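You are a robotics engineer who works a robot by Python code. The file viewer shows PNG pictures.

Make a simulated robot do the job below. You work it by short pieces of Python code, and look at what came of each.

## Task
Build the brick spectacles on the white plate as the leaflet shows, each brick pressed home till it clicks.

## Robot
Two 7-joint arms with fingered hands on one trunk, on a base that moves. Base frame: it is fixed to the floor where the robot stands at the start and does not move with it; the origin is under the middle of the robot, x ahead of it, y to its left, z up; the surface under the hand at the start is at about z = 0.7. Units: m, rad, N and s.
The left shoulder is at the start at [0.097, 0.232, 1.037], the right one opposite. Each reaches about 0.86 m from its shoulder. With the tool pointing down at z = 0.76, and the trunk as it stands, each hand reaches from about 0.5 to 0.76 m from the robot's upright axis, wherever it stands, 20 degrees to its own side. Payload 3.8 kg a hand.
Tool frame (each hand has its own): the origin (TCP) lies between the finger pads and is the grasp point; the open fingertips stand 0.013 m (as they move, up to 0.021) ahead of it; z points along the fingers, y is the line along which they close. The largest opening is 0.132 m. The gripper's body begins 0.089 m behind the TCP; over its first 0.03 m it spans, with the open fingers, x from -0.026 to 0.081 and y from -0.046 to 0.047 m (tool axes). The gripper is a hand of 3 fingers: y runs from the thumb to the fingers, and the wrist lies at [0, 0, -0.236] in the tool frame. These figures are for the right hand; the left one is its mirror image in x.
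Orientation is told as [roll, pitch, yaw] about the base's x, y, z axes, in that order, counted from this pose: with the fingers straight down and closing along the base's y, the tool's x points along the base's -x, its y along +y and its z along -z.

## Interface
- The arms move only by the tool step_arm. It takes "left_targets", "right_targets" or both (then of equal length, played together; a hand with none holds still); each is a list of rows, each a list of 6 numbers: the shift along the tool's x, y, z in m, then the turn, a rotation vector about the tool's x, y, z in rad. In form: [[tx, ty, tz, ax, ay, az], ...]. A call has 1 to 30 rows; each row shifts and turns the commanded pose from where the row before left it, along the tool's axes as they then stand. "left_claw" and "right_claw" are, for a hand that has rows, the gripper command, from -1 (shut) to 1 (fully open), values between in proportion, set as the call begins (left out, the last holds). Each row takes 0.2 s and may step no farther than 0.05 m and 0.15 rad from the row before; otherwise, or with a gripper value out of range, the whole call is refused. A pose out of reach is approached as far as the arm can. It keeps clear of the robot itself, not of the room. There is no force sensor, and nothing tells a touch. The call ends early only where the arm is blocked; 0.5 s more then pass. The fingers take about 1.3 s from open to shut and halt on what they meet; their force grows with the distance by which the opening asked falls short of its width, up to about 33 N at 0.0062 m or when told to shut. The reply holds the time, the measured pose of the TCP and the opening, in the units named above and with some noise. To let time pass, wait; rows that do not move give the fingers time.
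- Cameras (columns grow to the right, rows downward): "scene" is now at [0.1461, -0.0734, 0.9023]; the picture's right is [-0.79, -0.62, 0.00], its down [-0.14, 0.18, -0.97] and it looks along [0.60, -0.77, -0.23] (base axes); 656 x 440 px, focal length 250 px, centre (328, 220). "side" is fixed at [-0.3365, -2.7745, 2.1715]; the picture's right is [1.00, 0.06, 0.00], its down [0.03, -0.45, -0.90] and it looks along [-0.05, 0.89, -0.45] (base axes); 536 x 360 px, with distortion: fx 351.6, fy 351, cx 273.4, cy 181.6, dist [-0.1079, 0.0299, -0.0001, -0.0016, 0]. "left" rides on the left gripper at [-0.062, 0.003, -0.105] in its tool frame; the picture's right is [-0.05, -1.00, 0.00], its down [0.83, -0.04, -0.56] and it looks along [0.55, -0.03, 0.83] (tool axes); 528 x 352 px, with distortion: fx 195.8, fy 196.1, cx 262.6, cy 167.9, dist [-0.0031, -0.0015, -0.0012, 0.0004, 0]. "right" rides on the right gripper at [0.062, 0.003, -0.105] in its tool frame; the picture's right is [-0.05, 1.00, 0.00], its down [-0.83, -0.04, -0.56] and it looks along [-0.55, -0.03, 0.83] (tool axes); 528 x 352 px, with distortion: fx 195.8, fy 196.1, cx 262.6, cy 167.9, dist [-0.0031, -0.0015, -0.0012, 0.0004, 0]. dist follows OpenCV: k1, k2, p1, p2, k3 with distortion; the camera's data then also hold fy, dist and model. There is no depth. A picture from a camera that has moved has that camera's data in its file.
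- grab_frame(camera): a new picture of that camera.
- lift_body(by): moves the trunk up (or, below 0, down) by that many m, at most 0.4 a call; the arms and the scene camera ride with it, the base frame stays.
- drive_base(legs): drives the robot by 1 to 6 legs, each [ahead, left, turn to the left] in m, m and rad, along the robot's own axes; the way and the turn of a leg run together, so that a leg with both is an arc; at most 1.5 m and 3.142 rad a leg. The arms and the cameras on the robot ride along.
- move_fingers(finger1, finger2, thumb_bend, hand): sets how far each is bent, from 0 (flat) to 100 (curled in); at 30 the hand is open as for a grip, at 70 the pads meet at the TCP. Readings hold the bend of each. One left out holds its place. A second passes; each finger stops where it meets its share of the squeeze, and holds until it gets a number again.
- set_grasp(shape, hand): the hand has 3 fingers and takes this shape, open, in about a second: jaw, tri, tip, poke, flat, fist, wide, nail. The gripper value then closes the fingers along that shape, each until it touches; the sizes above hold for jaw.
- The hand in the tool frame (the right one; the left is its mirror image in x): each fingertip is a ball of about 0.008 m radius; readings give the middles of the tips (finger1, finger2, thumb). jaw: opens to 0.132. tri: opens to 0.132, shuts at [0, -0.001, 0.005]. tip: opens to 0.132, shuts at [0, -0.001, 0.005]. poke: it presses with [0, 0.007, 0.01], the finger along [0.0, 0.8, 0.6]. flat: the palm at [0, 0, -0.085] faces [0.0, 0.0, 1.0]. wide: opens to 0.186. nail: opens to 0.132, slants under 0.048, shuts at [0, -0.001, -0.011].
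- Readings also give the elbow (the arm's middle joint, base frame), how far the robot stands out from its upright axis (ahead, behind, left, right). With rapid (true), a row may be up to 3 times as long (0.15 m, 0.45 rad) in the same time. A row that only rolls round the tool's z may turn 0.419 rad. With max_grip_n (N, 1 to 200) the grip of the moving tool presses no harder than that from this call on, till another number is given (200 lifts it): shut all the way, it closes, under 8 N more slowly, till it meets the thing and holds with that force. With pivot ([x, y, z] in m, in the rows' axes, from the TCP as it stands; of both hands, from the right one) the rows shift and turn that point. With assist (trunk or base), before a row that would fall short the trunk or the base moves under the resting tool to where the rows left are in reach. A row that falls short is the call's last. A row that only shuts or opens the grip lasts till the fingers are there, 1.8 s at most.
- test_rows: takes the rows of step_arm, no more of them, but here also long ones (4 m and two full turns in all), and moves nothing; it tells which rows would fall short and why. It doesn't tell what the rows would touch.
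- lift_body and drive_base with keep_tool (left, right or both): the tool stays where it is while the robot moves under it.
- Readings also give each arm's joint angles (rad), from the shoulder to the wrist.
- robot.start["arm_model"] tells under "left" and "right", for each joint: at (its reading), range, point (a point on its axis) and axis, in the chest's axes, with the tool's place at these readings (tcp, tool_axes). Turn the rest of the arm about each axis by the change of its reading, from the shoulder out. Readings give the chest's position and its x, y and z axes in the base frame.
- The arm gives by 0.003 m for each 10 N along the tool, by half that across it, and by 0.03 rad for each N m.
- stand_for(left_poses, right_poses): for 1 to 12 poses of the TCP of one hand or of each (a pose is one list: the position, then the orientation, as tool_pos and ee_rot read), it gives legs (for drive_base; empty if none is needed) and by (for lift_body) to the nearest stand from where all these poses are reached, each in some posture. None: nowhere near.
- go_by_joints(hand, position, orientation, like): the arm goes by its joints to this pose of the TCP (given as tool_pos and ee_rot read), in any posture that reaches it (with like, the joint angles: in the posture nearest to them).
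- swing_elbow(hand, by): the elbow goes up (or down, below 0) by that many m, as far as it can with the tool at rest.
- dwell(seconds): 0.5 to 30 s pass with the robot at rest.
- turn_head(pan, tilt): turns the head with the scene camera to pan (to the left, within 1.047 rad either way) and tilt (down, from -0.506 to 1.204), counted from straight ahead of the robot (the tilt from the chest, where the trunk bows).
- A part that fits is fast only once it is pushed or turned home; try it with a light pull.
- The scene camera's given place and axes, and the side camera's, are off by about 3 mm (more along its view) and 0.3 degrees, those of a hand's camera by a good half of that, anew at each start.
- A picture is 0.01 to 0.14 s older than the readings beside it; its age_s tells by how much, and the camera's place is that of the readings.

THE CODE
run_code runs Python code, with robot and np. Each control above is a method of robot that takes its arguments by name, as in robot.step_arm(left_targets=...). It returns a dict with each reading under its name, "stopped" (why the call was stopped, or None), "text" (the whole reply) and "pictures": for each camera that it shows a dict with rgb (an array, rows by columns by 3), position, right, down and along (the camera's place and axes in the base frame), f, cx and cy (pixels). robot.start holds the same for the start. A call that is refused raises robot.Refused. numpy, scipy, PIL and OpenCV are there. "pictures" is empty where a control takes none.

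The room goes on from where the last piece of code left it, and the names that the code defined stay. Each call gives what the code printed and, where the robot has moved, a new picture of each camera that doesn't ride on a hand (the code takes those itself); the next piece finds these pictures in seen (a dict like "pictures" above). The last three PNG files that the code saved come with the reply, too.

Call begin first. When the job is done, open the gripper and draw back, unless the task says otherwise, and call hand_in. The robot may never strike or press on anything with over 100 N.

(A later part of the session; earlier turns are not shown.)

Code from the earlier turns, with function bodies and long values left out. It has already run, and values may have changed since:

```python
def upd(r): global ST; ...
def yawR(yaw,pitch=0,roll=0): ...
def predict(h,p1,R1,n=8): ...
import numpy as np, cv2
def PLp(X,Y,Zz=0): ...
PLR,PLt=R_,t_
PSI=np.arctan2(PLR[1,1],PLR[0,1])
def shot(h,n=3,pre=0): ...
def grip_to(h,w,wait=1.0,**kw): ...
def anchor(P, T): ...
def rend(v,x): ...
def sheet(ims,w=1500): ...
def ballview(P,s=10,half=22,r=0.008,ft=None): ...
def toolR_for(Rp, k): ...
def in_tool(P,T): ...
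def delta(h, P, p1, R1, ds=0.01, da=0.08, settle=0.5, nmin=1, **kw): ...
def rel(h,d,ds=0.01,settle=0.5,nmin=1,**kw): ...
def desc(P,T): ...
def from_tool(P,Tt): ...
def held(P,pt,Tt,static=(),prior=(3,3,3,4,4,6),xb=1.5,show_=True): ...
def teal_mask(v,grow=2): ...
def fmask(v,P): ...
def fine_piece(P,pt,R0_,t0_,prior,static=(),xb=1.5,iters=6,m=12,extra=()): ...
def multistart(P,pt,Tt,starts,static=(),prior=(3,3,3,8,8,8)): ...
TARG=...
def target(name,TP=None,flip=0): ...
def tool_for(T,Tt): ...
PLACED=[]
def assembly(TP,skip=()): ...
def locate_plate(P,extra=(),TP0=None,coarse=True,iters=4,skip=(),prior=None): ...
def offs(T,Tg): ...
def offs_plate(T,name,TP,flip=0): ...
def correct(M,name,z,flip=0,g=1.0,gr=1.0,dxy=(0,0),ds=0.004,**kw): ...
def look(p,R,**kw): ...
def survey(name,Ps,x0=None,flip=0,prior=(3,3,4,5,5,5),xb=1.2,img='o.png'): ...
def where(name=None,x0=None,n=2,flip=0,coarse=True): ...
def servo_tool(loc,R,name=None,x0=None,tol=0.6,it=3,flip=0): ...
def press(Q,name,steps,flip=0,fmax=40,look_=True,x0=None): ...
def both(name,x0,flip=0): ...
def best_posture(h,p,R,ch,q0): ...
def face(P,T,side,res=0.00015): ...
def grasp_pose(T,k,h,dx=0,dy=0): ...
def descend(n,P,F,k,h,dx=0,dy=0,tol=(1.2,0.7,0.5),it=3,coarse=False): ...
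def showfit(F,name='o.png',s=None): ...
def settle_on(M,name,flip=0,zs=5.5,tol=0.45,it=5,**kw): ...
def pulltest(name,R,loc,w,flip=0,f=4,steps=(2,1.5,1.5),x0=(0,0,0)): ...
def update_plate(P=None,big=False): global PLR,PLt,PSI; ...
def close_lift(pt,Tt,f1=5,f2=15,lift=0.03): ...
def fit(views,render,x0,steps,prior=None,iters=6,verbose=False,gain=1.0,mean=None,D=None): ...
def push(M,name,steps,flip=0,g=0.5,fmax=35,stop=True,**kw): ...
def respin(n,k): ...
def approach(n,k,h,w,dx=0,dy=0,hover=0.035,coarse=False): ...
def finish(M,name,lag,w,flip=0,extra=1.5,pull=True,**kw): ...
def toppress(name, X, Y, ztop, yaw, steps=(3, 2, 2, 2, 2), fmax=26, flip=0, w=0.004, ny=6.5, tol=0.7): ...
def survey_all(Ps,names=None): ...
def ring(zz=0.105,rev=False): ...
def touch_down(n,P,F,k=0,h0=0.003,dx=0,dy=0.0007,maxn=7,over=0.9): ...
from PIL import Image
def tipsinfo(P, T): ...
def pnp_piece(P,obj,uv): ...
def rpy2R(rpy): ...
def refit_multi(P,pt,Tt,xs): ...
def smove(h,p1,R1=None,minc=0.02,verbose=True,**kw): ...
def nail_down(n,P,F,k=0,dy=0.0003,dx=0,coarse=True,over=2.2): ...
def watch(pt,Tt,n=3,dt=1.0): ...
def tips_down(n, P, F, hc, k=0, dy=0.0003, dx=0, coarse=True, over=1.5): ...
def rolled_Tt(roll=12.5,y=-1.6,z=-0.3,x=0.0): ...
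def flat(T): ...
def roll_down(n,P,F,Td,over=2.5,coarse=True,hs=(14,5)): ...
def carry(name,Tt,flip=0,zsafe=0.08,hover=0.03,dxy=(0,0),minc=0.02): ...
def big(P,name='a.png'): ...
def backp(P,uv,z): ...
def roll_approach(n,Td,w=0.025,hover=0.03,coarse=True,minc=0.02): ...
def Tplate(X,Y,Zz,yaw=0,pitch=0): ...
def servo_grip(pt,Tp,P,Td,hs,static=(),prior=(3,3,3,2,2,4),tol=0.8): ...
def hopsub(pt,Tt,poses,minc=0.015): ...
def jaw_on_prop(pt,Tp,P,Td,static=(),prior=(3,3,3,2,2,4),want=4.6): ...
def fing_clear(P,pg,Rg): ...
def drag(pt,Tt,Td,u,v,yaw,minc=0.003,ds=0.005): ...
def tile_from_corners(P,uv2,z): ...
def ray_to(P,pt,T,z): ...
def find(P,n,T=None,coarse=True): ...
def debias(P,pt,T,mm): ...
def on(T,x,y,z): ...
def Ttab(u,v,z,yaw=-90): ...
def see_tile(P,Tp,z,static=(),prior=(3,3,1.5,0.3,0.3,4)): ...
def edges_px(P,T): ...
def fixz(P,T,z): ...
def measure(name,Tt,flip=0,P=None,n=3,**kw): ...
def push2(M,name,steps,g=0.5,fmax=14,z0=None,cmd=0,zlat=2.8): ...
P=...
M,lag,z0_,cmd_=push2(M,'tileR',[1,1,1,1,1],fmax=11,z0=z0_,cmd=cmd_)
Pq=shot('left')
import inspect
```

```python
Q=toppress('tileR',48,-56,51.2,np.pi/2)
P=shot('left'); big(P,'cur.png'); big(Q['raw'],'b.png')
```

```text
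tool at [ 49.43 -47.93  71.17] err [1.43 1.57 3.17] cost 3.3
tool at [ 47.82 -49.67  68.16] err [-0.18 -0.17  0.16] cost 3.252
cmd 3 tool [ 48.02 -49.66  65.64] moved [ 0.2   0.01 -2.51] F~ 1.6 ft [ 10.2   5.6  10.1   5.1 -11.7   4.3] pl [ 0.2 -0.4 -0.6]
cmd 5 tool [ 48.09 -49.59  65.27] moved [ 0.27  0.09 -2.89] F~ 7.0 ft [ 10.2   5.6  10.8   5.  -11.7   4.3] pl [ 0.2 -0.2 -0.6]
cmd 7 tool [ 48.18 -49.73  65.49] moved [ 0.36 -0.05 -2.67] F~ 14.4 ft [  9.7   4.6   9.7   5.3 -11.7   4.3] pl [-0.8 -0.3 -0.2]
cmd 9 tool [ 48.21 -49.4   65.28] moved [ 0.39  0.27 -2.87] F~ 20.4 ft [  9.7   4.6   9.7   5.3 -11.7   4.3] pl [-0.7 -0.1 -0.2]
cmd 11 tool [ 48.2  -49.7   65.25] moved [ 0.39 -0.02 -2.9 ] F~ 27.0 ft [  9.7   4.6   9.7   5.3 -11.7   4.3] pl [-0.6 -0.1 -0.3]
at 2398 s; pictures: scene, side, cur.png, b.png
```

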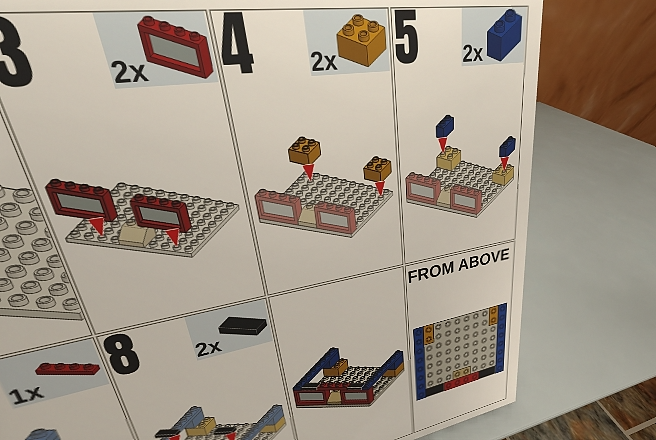

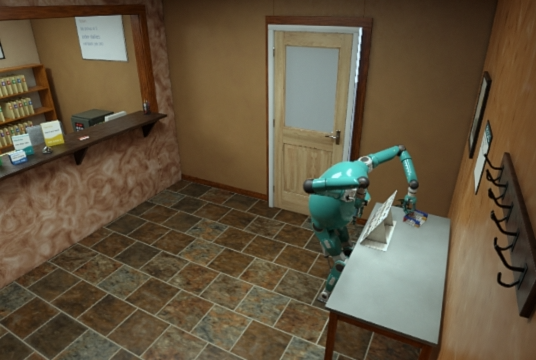

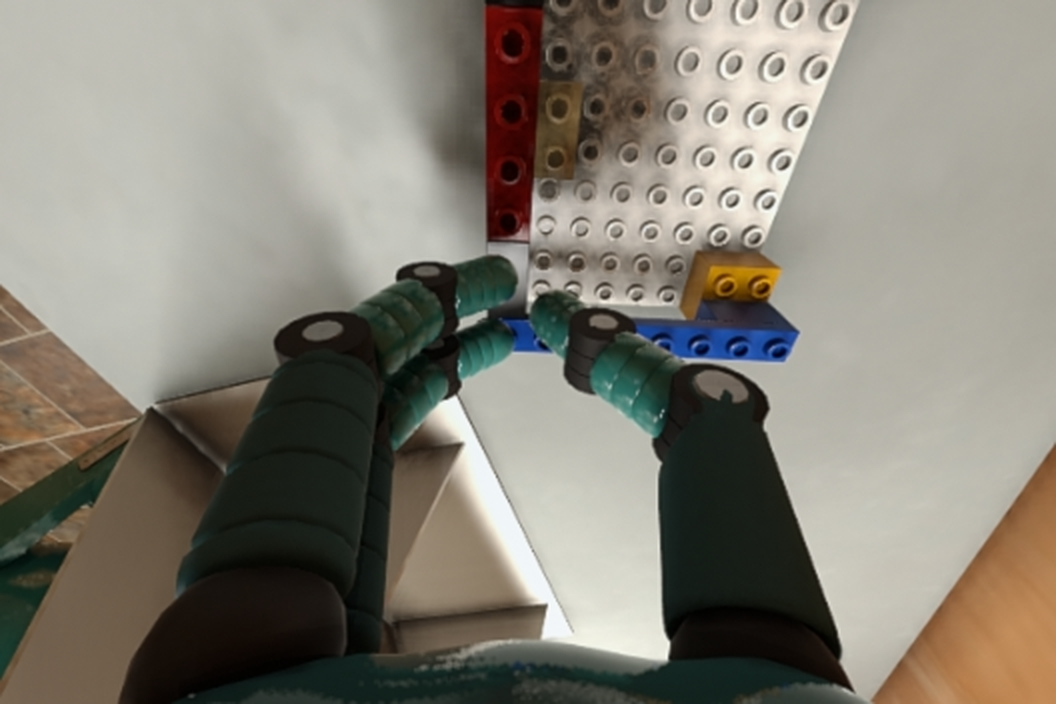

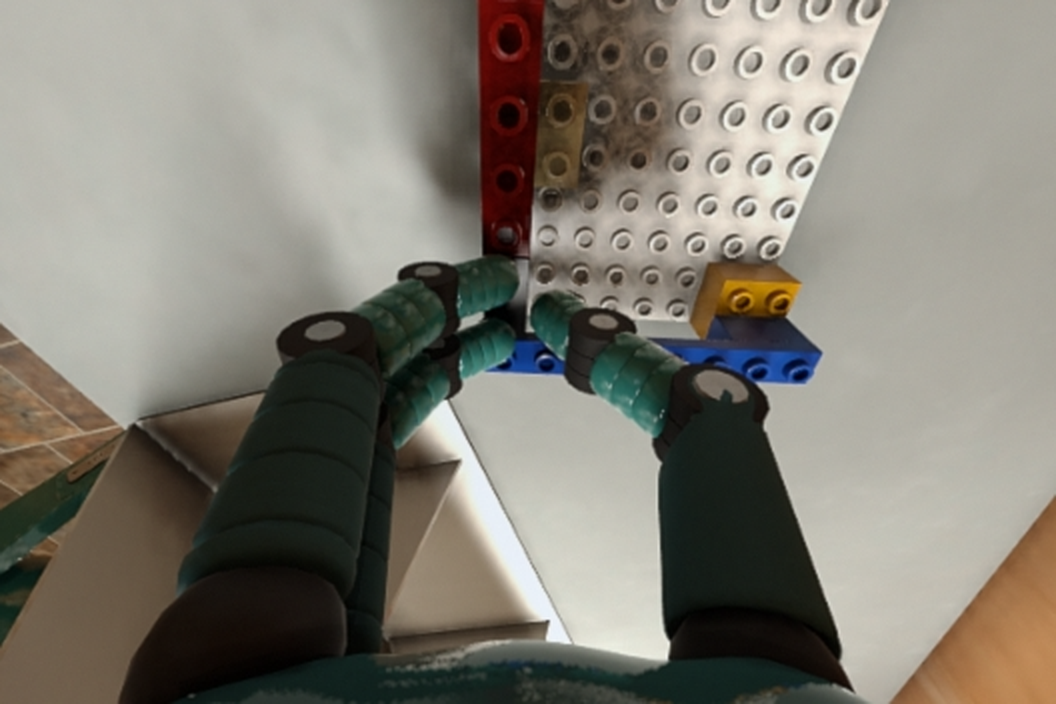

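```python
rel('left',[0,0,0.012],ds=0.004)
Q=toppress('tileL',-48,-56,51.2,np.pi/2)
P=shot('left'); big(P,'cur.png'); big(Q['raw'],'b.png')
```

```text
tool at [-45.39 -46.83  73.2 ] err [2.61 2.67 5.2 ] cost 3.364
tool at [-48.72 -49.26  67.52] err [-0.72  0.24 -0.48] cost 3.368
tool at [-47.61 -49.14  67.52] err [ 0.39  0.36 -0.48] cost 3.379
cmd 3 tool [-47.49 -49.35  65.66] moved [ 0.12 -0.21 -1.86] F~ 3.8 ft [  9.6   5.6   9.7   5.3 -11.7   4.3] pl [ 0.3 -1.4 -0.1]
cmd 5 tool [-47.44 -49.49  65.21] moved [ 0.17 -0.35 -2.31] F~ 9.0 ft [ 10.1   5.1   9.7   5.3 -11.7   4.3] pl [ 0.3 -1.4 -0. ]
cmd 7 tool [-47.25 -50.08  65.17] moved [ 0.36 -0.95 -2.35] F~ 15.5 ft [  9.    5.4   9.7   5.3 -11.7   4.3] pl [-1.7 -1.8  0.7]
cmd 9 tool [-47.27 -49.48  65.08] moved [ 0.34 -0.34 -2.44] F~ 21.9 ft [  9.5   5.6   9.7   5.3 -11.7   4.3] pl [-1.9 -0.2  1.9]
cmd 11 tool [-47.23 -49.4   64.94] moved [ 0.37 -0.26 -2.58] F~ 28.1 ft [  9.5   5.6   9.7   5.3 -11.7   4.3] pl [-2.  -0.1  1.8]
at 2422 s; pictures: scene, side, cur.png, b.png
```

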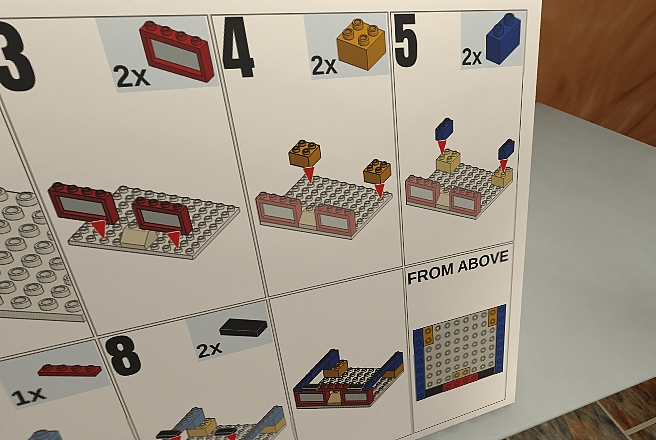

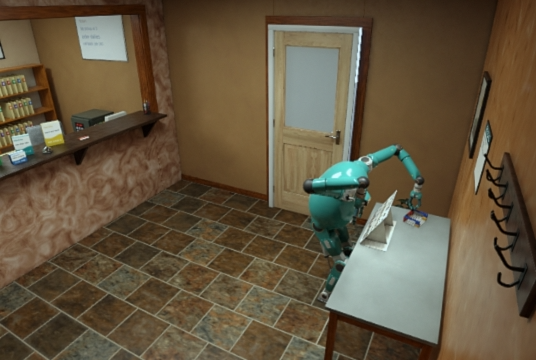

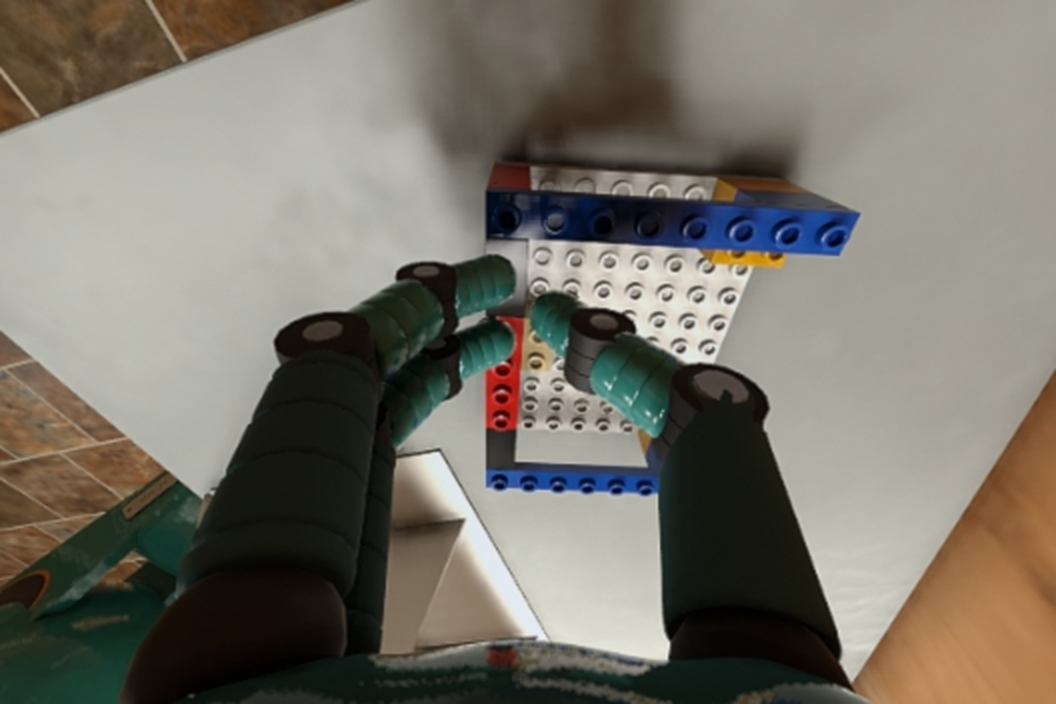

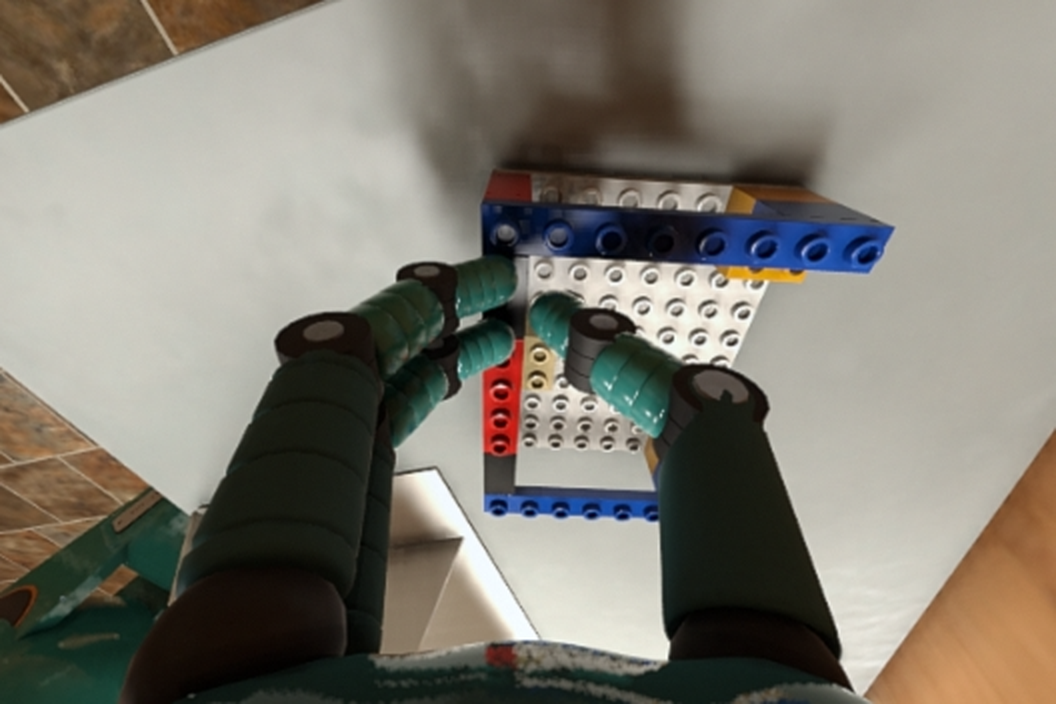

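```python
rel('left',[0,0,0.012],ds=0.004)
Q=toppress('bridge',-36,-56,54.6,np.pi/2,fmax=22)
big(Q['raw'],'a.png')
rel('left',[0,0,0.010],ds=0.004)
Q=toppress('bridge',36,-56,54.6,np.pi/2,fmax=22)
big(Q['raw'],'b.png')
```

```text
tool at [-34.71 -49.91  76.79] err [ 1.29 -0.41  5.39] cost 3.426
tool at [-36.64 -49.39  72.06] err [-0.64  0.11  0.66] cost 3.346
cmd 3 tool [-36.55 -48.68  69.65] moved [ 0.1   0.71 -2.41] F~ 2.0 ft [  9.5   5.6   9.7   5.3 -11.7   4.3] pl [-1.4 -1.   0.3]
cmd 5 tool [-36.48 -48.86  69.55] moved [ 0.17  0.52 -2.51] F~ 8.3 ft [  9.5   5.6   8.9   5.  -11.7   4.3] pl [-0.1 -0.7 -0.6]
cmd 7 tool [-36.5  -48.48  69.02] moved [ 0.15  0.91 -3.04] F~ 13.2 ft [  9.5   5.6   9.6   4.9 -11.7   4.3] pl [-0.9 -1.5 -0.4]
cmd 9 tool [-36.53 -48.82  69.36] moved [ 0.12  0.56 -2.7 ] F~ 21.0 ft [  9.5   5.6   9.4   4.7 -11.7   4.3] pl [-1.5 -0.7 -0.4]
cmd 11 tool [-36.52 -48.4   68.79] moved [ 0.13  0.99 -3.28] F~ 25.7 ft [  9.5   5.6   9.6   5.7 -11.7   4.3] pl [-1.3 -0.3 -1.1]
left at [ 0.2804 -0.1795  0.7943] err mm [ 0.6 -2.7  1.4] rad 0.005 q [ 2.12  1.41 -2.11  2.   -1.49  0.95  0.62] clr 0.054
tool at [ 35.46 -49.24  75.34] err [-0.54  0.26  3.94] cost 3.344
tool at [ 35.72 -48.92  71.55] err [-0.28  0.58  0.15] cost 3.388
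cmd 3 tool [ 36.51 -50.04  69.42] moved [ 0.79 -1.11 -2.13] F~ 2.9 ft [  9.5   5.6   9.6   5.7 -11.7   4.3] pl [-2.   0.6 -0.5]
cmd 5 tool [ 36.54 -49.82  69.48] moved [ 0.82 -0.89 -2.06] F~ 9.8 ft [ 10.5   5.4   9.6   5.7 -11.7   4.3] pl [-1.9  0.5 -0.7]
cmd 7 tool [ 36.59 -49.64  69.07] moved [ 0.87 -0.72 -2.48] F~ 15.1 ft [ 10.5   5.4   9.6   5.7 -11.7   4.3] pl [-2.3  0.6 -0.3]
cmd 9 tool [ 36.64 -49.63  69.26] moved [ 0.92 -0.7  -2.28] F~ 22.4 ft [ 10.5   5.4   9.6   5.7 -11.7   4.3] pl [-1.1 -0.8  0.2]
at 2459 s; pictures: scene, side, a.png, b.png
```

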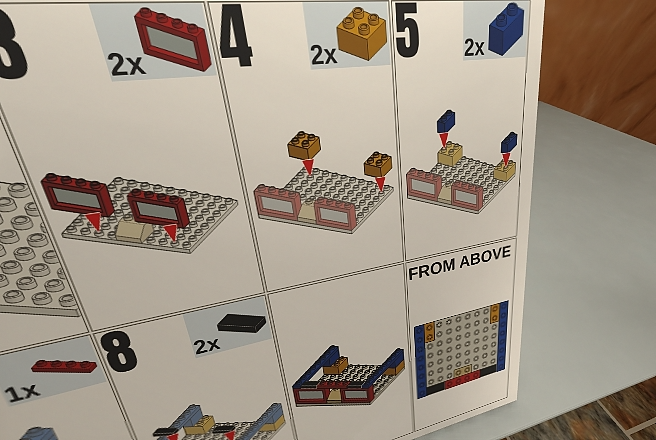

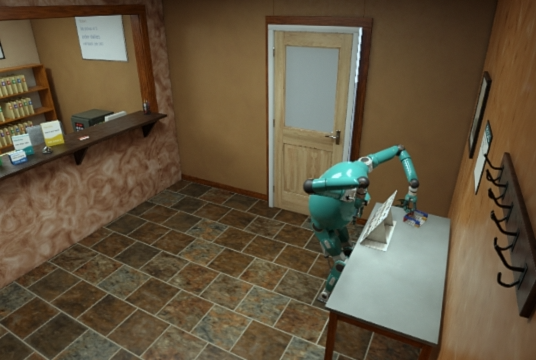

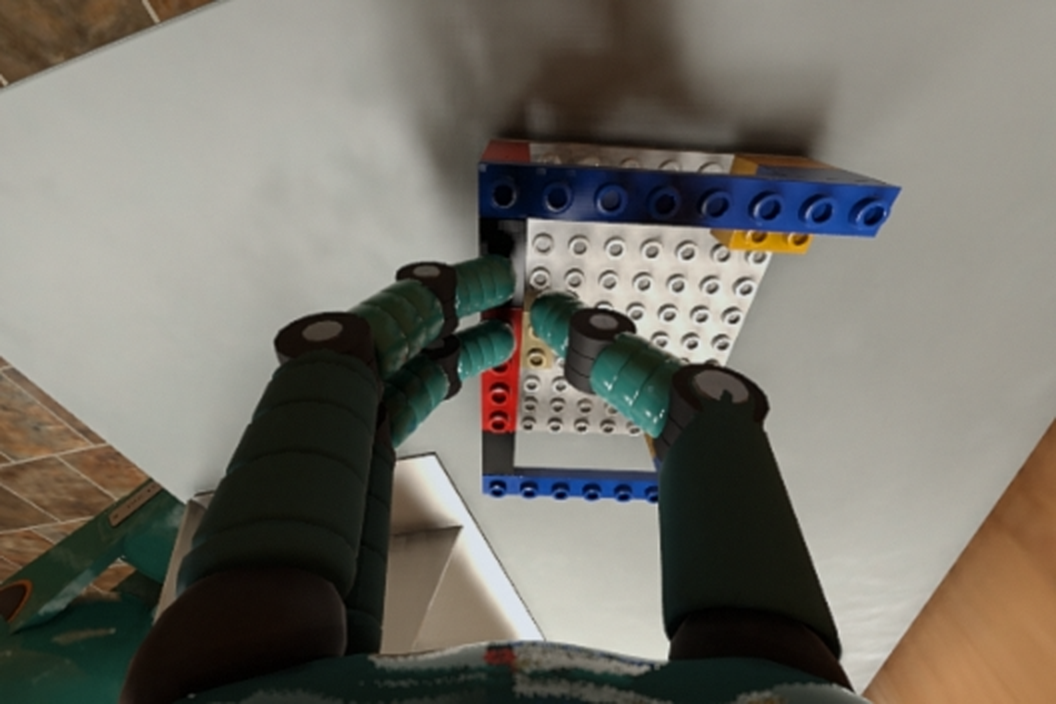

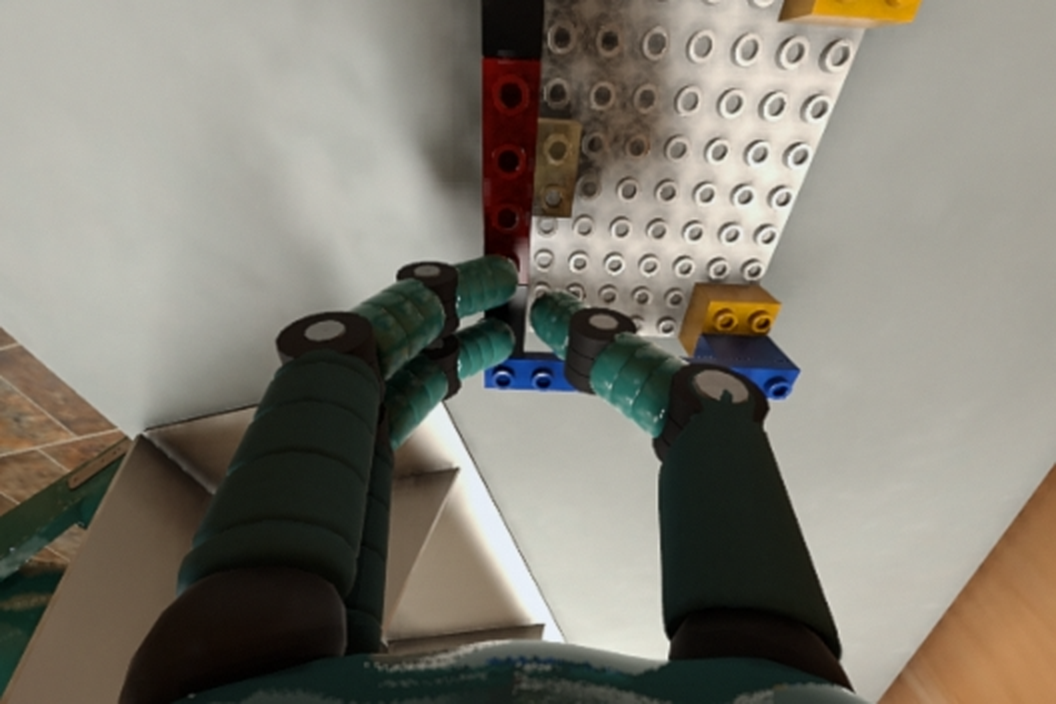

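```python
rel('left',[0,0,0.010],ds=0.004)
for (X,Y) in ((60,-56),(60,40),(-60,40),(-60,-56)):
    R=yawR(PSI+np.pi/2); loc=np.array([X,Y,54.6+14.3+2.5])-PLR.T@R[:,1]*6.5
    print(X,Y,predict('left',PLp(*(loc*1e-3)),R)[:3])
Q=toppress('armR',60,-56,54.6,np.pi/2,fmax=20)
big(Q['raw'],'a.png')
rel('left',[0,0,0.010],ds=0.004)
```

```text
60 -56 ({'upper': 0.203, 'fore': 0.066, 'hand': 0.043, 'cam': 0.12, 'fing': 0.03}, np.float64(0.4694742160561667), np.float64(2.094912477461338e-07))
60 40 ({'upper': 0.17, 'fore': 0.094, 'hand': 0.068, 'cam': 0.146, 'fing': 0.055}, np.float64(0.4848626566468788), np.float64(6.520470775884018e-07))
-60 40 ({'upper': 0.178, 'fore': 0.103, 'hand': 0.078, 'cam': 0.152, 'fing': 0.069}, np.float64(0.4829906359160119), np.float64(1.4864702393384668e-06))
-60 -56 ({'upper': 0.214, 'fore': 0.096, 'hand': 0.071, 'cam': 0.154, 'fing': 0.067}, np.float64(0.4649144949302433), np.float64(7.027276710016013e-07))
tool at [ 61.08 -49.07  74.68] err [1.08 0.43 3.28] cost 3.248
tool at [ 59.6  -50.1   71.58] err [-0.4  -0.6   0.18] cost 3.315
cmd 3 tool [ 59.58 -49.62  69.71] moved [-0.03  0.48 -1.86] F~ 3.8 ft [ 11.1   6.    9.6   5.7 -11.7   4.3] pl [-1.6  0.  -1.1]
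cmd 5 tool [ 59.62 -49.47  69.34] moved [ 0.02  0.63 -2.24] F~ 9.2 ft [ 11.1   6.    9.6   5.7 -11.7   4.3] pl [-1.7  0.1 -1. ]
cmd 7 tool [ 59.7  -49.74  69.2 ] moved [ 0.1   0.36 -2.37] F~ 15.4 ft [ 11.1   6.    8.6   4.8 -11.7   4.3] pl [-1.3 -0.9 -0.5]
cmd 9 tool [ 59.69 -49.39  69.31] moved [ 0.09  0.71 -2.26] F~ 22.5 ft [ 11.1   6.    9.8   4.5 -11.7   4.3] pl [-1.1 -0.8 -0.6]
at 2478 s; pictures: scene, side, a.png
```

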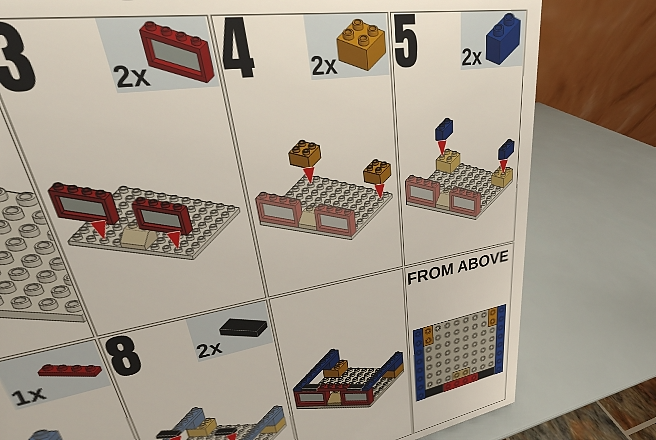

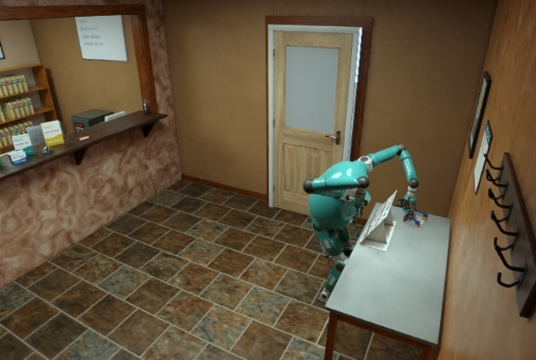

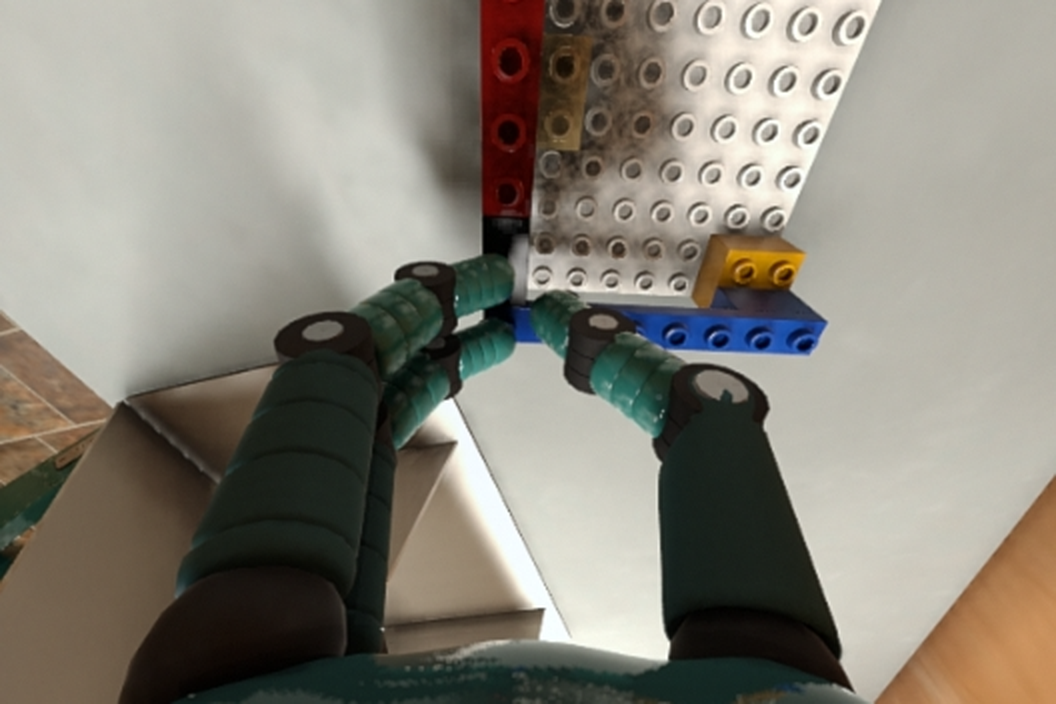

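```python
for k,(nm,X,Y) in enumerate((('armR',60,40),('armL',-60,40),('armL',-60,-56))):
    print(nm,X,Y)
    Q=toppress(nm,X,Y,54.6,np.pi/2,fmax=20)
    big(Q['raw'],'abc'[k]+'.png')
    rel('left',[0,0,0.010],ds=0.004)
```

```text
armR 60 40
tool at [60.64 47.12 75.54] err [0.64 0.62 4.14] cost 3.4
tool at [60.52 46.96 71.29] err [ 0.52  0.46 -0.11] cost 3.398
cmd 3 tool [60.04 46.55 69.88] moved [-0.48 -0.41 -1.42] F~ 5.3 ft [ 11.1   6.    9.9   4.5 -11.7   4.3] pl [-0.4 -0.8 -1.1]
cmd 5 tool [60.16 46.4  69.92] moved [-0.36 -0.56 -1.37] F~ 12.1 ft [ 11.1   6.    9.3   4.4 -11.7   4.3] pl [ 0.2 -0.4 -1.5]
cmd 7 tool [60.17 46.58 69.59] moved [-0.35 -0.38 -1.7 ] F~ 17.7 ft [ 11.1   6.    9.7   5.1 -11.7   4.3] pl [ 0.2 -0.4 -1.5]
cmd 9 tool [60.19 46.2  69.74] moved [-0.33 -0.76 -1.55] F~ 24.8 ft [ 11.1   6.    9.    5.4 -11.7   4.3] pl [-0.7  0.7  0.5]
armL -60 40
few studs 9
tool at [-60.26  46.72  75.08] err [-0.26  0.22  3.68] cost 3.355
few studs 8
tool at [-60.1   47.1   71.19] err [-0.1   0.6  -0.21] cost 3.473
few studs 8
cmd 3 tool [-60.16  46.18  69.76] moved [-0.06 -0.92 -1.44] F~ 5.2 ft [ 10.    4.1   9.7   6.4 -11.7   4.3] pl [-0.6  1.5 -0.4]
cmd 5 tool [-60.18  46.06  69.98] moved [-0.08 -1.04 -1.21] F~ 12.6 ft [ 10.    4.1   9.7   6.4 -11.7   4.3] pl [-1.7  0.8 -0.2]
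few studs 8
cmd 7 tool [-60.09  45.78  69.74] moved [ 0.01 -1.32 -1.45] F~ 18.5 ft [  9.6   4.8   9.7   6.4 -11.7   4.3] pl [-0.2  1.3  0.1]
few studs 9
cmd 9 tool [-60.14  46.16  69.54] moved [-0.04 -0.93 -1.65] F~ 24.5 ft [  8.9   4.6   9.7   6.4 -11.7   4.3] pl [ 0.3  0.3 -1.7]
armL -60 -56
tool at [-58.54 -49.93  75.86] err [ 1.46 -0.43  4.46] cost 3.473
tool at [-60.21 -48.35  70.73] err [-0.21  1.15 -0.67] cost 3.545
tool at [-60.18 -49.33  71.79] err [-0.18  0.17  0.39] cost 3.519
cmd 3 tool [-59.19 -49.62  69.25] moved [ 1.   -0.29 -2.54] F~ 1.5 ft [  8.9   4.6   9.7   6.4 -11.7   4.3] pl [-1.5 -0.8  0.6]
cmd 5 tool [-59.22 -49.43  69.08] moved [ 0.96 -0.1  -2.71] F~ 7.6 ft [  8.9   4.6   9.7   6.4 -11.7   4.3] pl [-1.5 -0.8  0.6]
cmd 7 tool [-59.08 -49.5   68.96] moved [ 1.1  -0.17 -2.83] F~ 13.9 ft [  8.9   4.6   9.7   6.4 -11.7   4.3] pl [-1.6  1.7 -0.5]
cmd 9 tool [-59.14 -49.07  68.8 ] moved [ 1.04  0.26 -2.99] F~ 20.0 ft [  8.9   4.6   9.7   6.4 -11.7   4.3] pl [ 0.2  1.4 -0.5]
at 2538 s; pictures: scene, side, a.png, b.png, c.png
```

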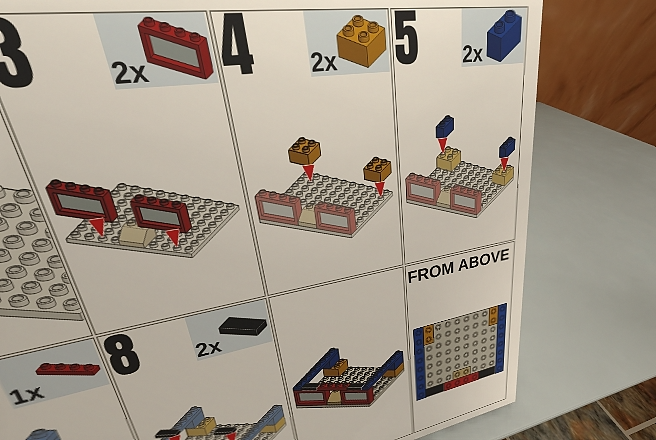

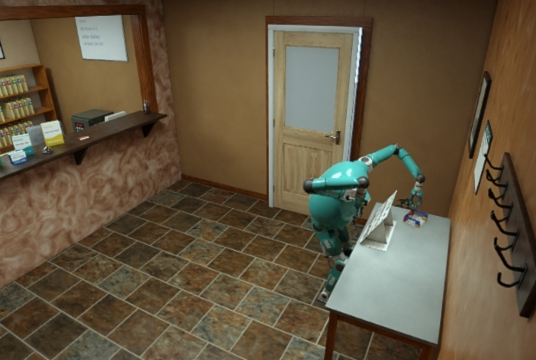

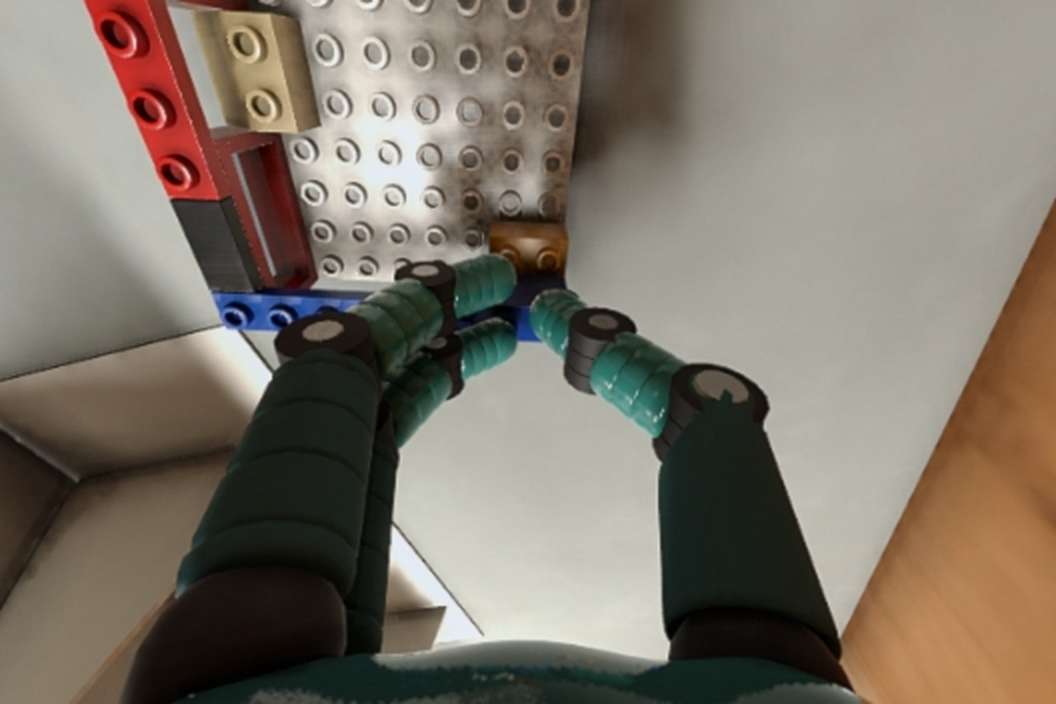

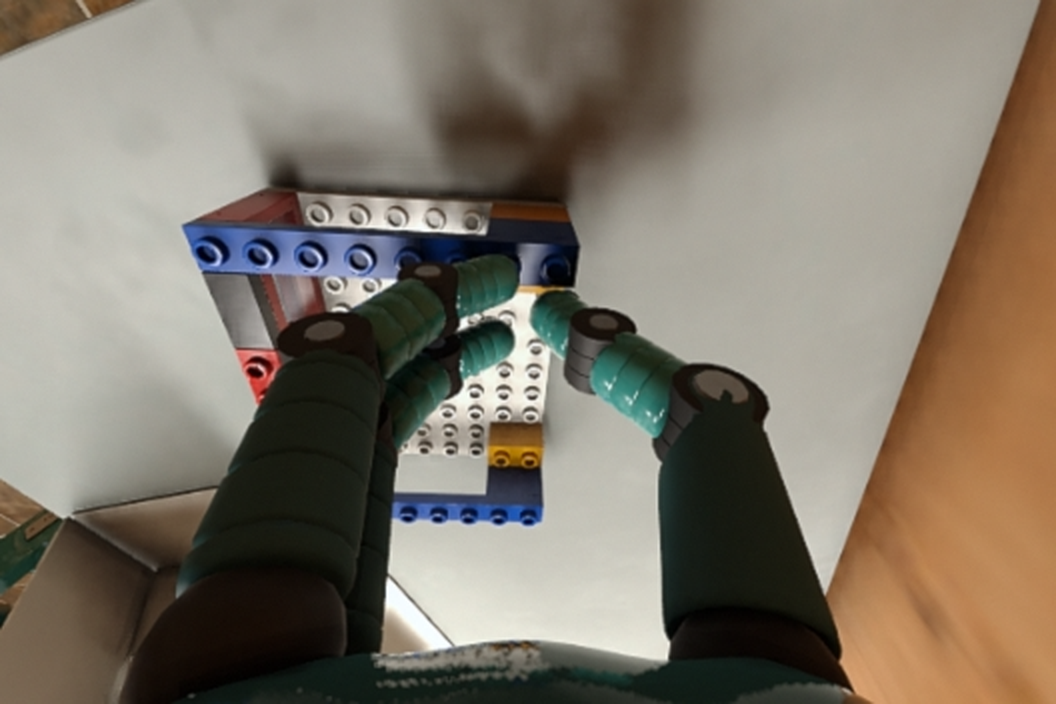

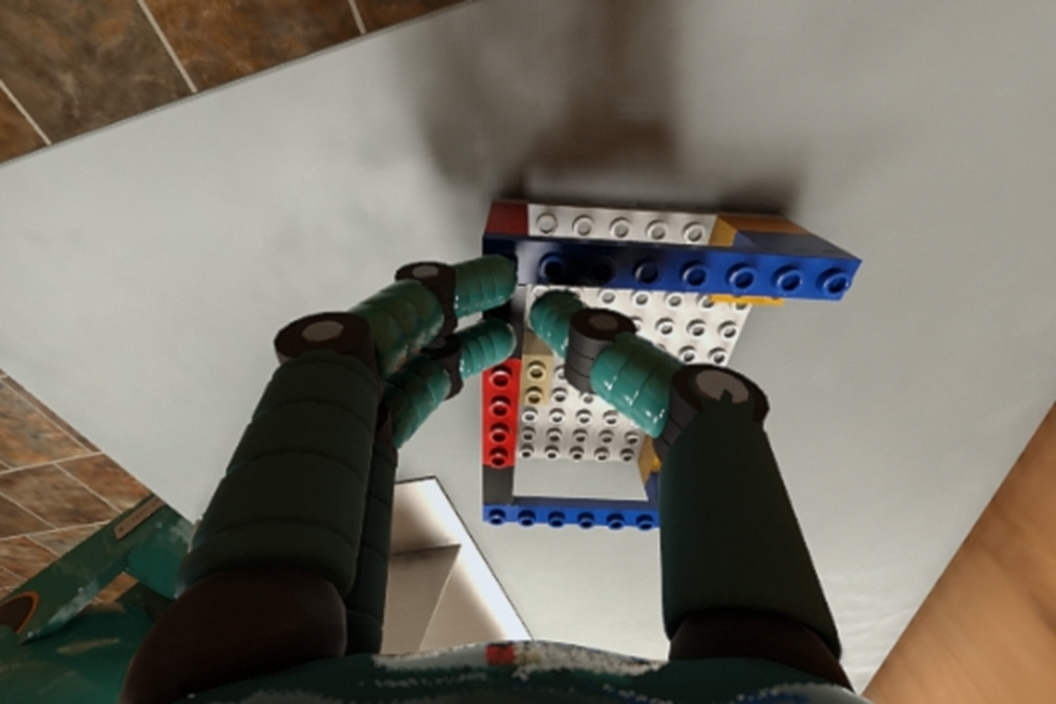

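```python
smove('left',PLp(-0.04,-0.04,0.12),yawR(PSI+np.pi/2),ds=0.01)
grip_to('left',0.11,wait=1.5)
for (X,Y,yaw) in [(0.0,-0.06,np.pi),(-0.04,-0.03,0.75*np.pi),(-0.02,0.0,0.5*np.pi),(0.0,0.02,0.0)]:
    print(predict('left',PLp(X,Y,0.12),yawR(PSI+yaw))[:3])
```

```text
left at [ 0.3109 -0.107   0.8213] err mm [0.5 0.5 1.1] rad 0.006 q [ 2.08  1.51 -2.03  1.81 -1.37  1.05  0.31] clr 0.135
({'upper': 0.222, 'fore': 0.121, 'hand': 0.089, 'cam': 0.093, 'fing': 0.064}, np.float64(0.45761424297981934), np.float64(1.8625278292815453e-06))
({'upper': 0.219, 'fore': 0.162, 'hand': 0.135, 'cam': 0.189, 'fing': 0.109}, np.float64(0.4996286891068369), np.float64(7.288816210314417e-07))
({'upper': 0.208, 'fore': 0.161, 'hand': 0.135, 'cam': 0.208, 'fing': 0.127}, np.float64(0.5388290831886562), np.float64(1.8913300578362342e-07))
({'upper': 0.199, 'fore': 0.158, 'hand': 0.133, 'cam': 0.149, 'fing': 0.125}, np.float64(0.5502893061676417), np.float64(1.5389950442254893e-06))
at 2543 s; pictures: scene, side
```

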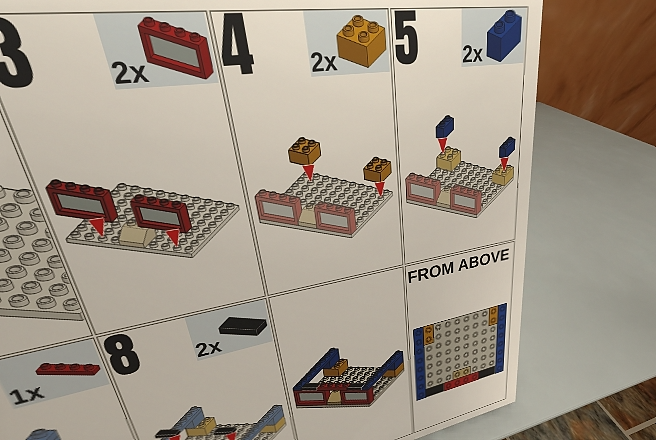

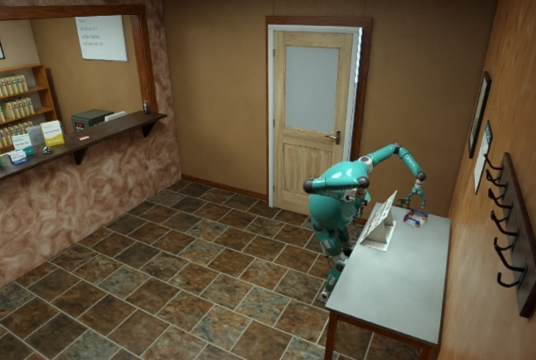

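```python
Ps=ring(zz=0.12)
sheet([Image.fromarray(P['rgb']).resize((792,528),Image.LANCZOS) for P in Ps],1600).save('ring.png')
out=survey_all(Ps)
```

```text
Traceback (most recent call last):
  File "code209", line 2, in <module>
    sheet([Image.fromarray(P['rgb']).resize((792,528),Image.LANCZOS) for P in Ps],1600).save('ring.png')
    ~~~~~^^^^^^^^^^^^^^^^^^^^^^^^^^^^^^^^^^^^^^^^^^^^^^^^^^^^^^^^^^^^^^^^^^^^^^^^^^^^^^
  File "code35", line 22, in sheet
    if cur and sum(c.shape[1] for c in cur)+im.shape[1]>w: rows.append(cur); cur=[]
               ~~~^^^^^^^^^^^^^^^^^^^^^^^^^
  File "code35", line 22, in <genexpr>
    if cur and sum(c.shape[1] for c in cur)+im.shape[1]>w: rows.append(cur); cur=[]
                   ^^^^^^^
AttributeError: 'Image' object has no attribute 'shape'. Did you mean: 'save'?
at 2561 s; pictures: scene, side
```

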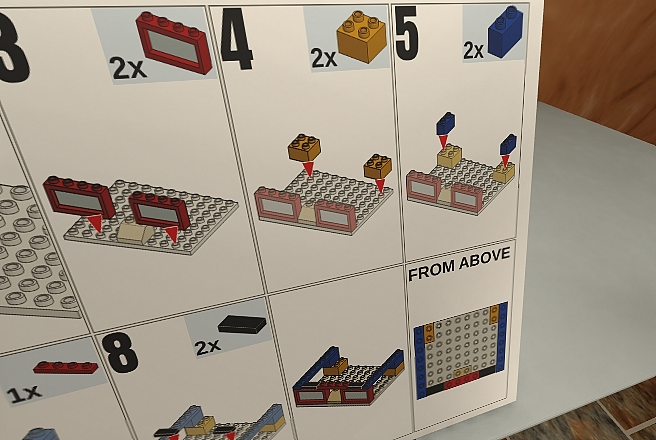

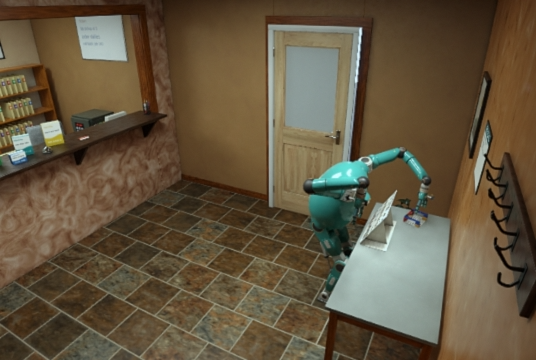

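```python
sheet([np.array(Image.fromarray(P['rgb']).resize((792,528),Image.LANCZOS)) for P in Ps],1600).save('ring.png')
out=survey_all(Ps)
```

```text
slope off XYZ [-0.31  0.03 -0.13] rot [ 0.26  0.65 -0.08] sd [0.13 0.06 0.09 0.19 0.31 0.18] 3.289
     views 4
winL off XYZ [-0.42  0.05  0.66] rot [0.62 0.71 0.12] sd [0.18 0.05 0.1  0.35 0.26 0.13] 2.683
     views 4
winR off XYZ [-0.35  0.02  0.59] rot [ 0.5  -0.29  0.15] sd [0.17 0.07 0.1  0.24 0.27 0.18] 2.996
     views 4
yelR off XYZ [-0.06 -0.1  -0.1 ] rot [-0.42  0.1  -0.16] sd [0.1  0.09 0.13 0.29 0.28 0.12] 3.54
     views 4
yelL off XYZ [-0.39  0.24  0.08] rot [ 0.72  0.91 -0.2 ] sd [0.08 0.08 0.08 0.23 0.24 0.14] 3.493
     views 4
bluL off XYZ [ 0.05 -0.21  0.35] rot [-1.06 -1.66  0.61] sd [0.07 0.07 0.18 0.54 0.65 0.32] 3.202
     views 4
bluR off XYZ [ 0.21 -0.11  0.2 ] rot [-0.53  1.05 -0.27] sd [0.07 0.1  0.36 0.46 0.35 0.36] 3.394
     views 4
armL off XYZ [-0.02  0.02 -0.05] rot [ 0.03 -0.25 -0.01] sd [0.02 0.02 0.03 0.2  0.04 0.02] 2.848
     views 4
armR off XYZ [ 0.03  0.09 -0.09] rot [-0.01  1.32 -0.04] sd [0.02 0.04 0.04 0.22 0.06 0.04] 3.371
     views 4
bridge off XYZ [ 0.15  0.06 -0.2 ] rot [ 0.27  0.07 -0.  ] sd [0.03 0.04 0.05 0.31 0.12 0.05] 3.232
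     views 4
tileL off XYZ [-0.08  0.09 -0.35] rot [1.02 1.07 0.21] sd [0.08 0.04 0.05 0.57 0.31 0.12] 2.77
     views 4
tileR off XYZ [ 0.31  0.06 -0.19] rot [-0.54 -0.18 -0.07] sd [0.18 0.06 0.07 0.93 0.42 0.19] 3.276
     views 4
at 2561 s; pictures: ring.png
```

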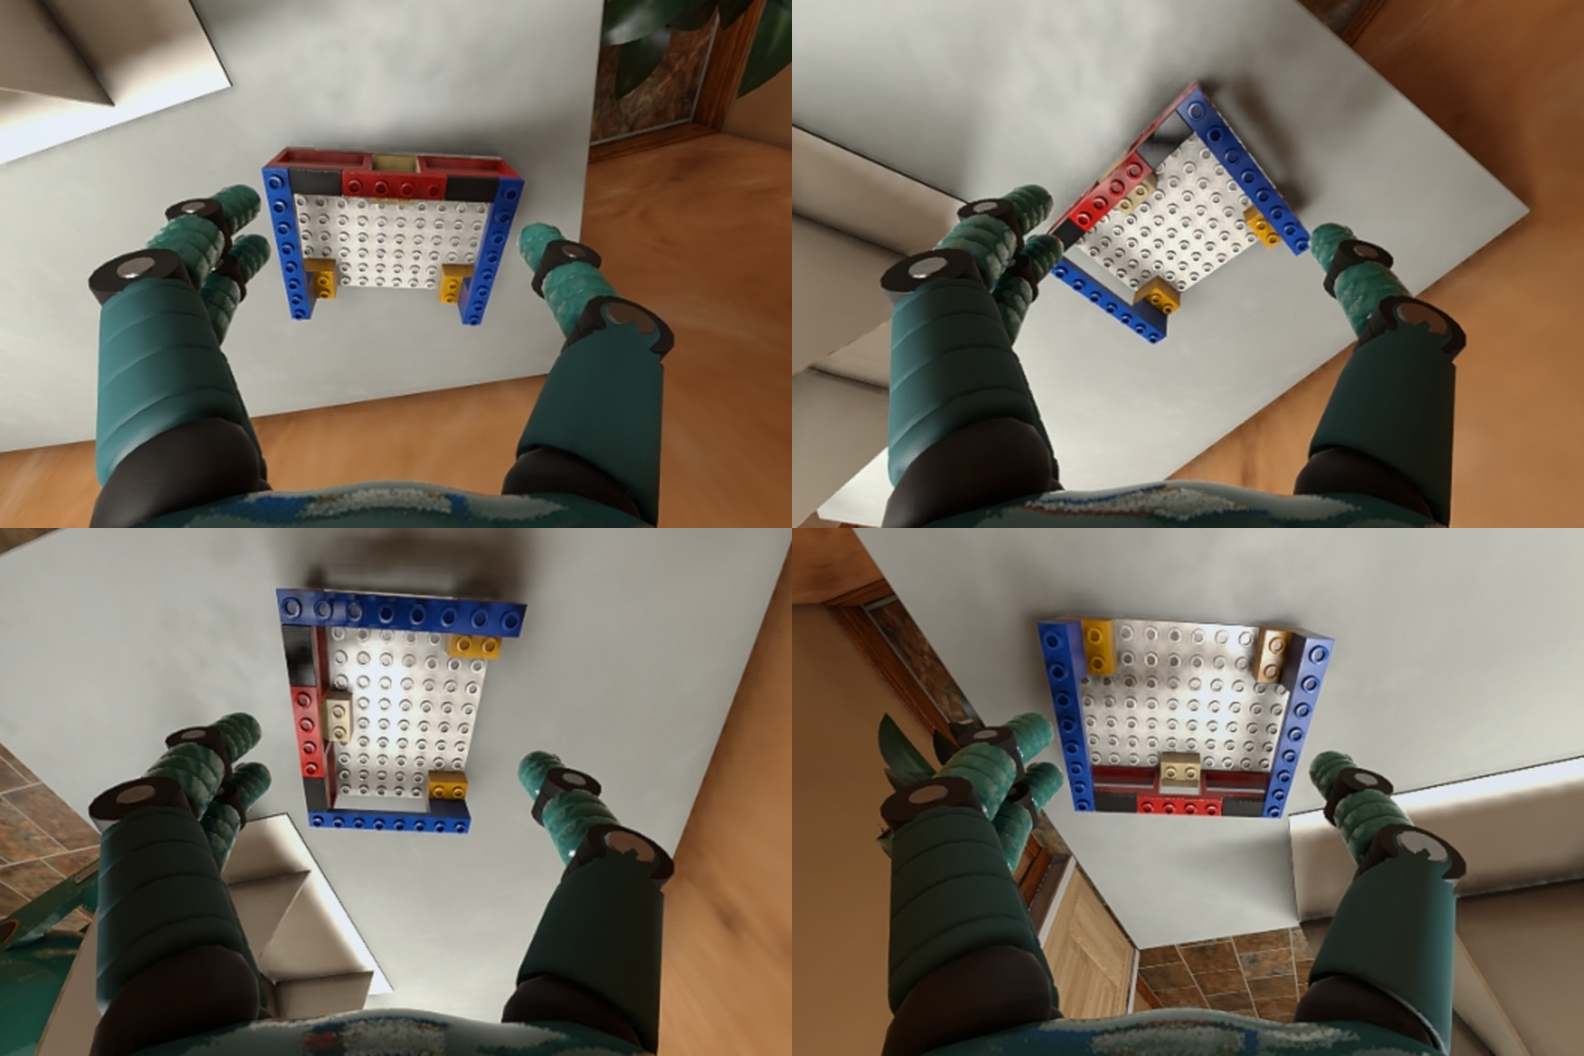

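```python
smove('left',PLp(-0.02,-0.02,0.13),yawR(PSI+np.pi/2),ds=0.02,verbose=False)
for loc in ((-0.03,-0.08,0.13),(-0.03,-0.12,0.12),(-0.03,-0.13,0.08),(-0.04,-0.14,0.06)):
    print(loc,predict('left',PLp(*loc),yawR(PSI+np.pi))[:3])
smove('left',PLp(-0.03,-0.08,0.13),yawR(PSI+np.pi),ds=0.02)
```

```text
(-0.03, -0.08, 0.13) ({'upper': 0.219, 'fore': 0.142, 'hand': 0.11, 'cam': 0.125, 'fing': 0.081}, np.float64(0.5228658219416769), np.float64(1.650100609960938e-06))
(-0.03, -0.12, 0.12) ({'upper': 0.22, 'fore': 0.129, 'hand': 0.102, 'cam': 0.134, 'fing': 0.076}, np.float64(0.42473936108136146), np.float64(1.8228912602371747e-06))
(-0.03, -0.13, 0.08) ({'upper': 0.22, 'fore': 0.112, 'hand': 0.099, 'cam': 0.137, 'fing': 0.075}, np.float64(0.4309573552446371), np.float64(2.067502934710201e-06))
(-0.04, -0.14, 0.06) ({'upper': 0.22, 'fore': 0.117, 'hand': 0.106, 'cam': 0.149, 'fing': 0.084}, np.float64(0.453411722779387), np.float64(2.183607663715462e-06))
left at [ 0.2688 -0.1048  0.8314] err mm [-0.5  0.6  1.2] rad 0.004 q [ 2.12  1.64 -2.06  1.98 -1.44  1.07  1.94] clr 0.083
at 2568 s; pictures: scene, side
```

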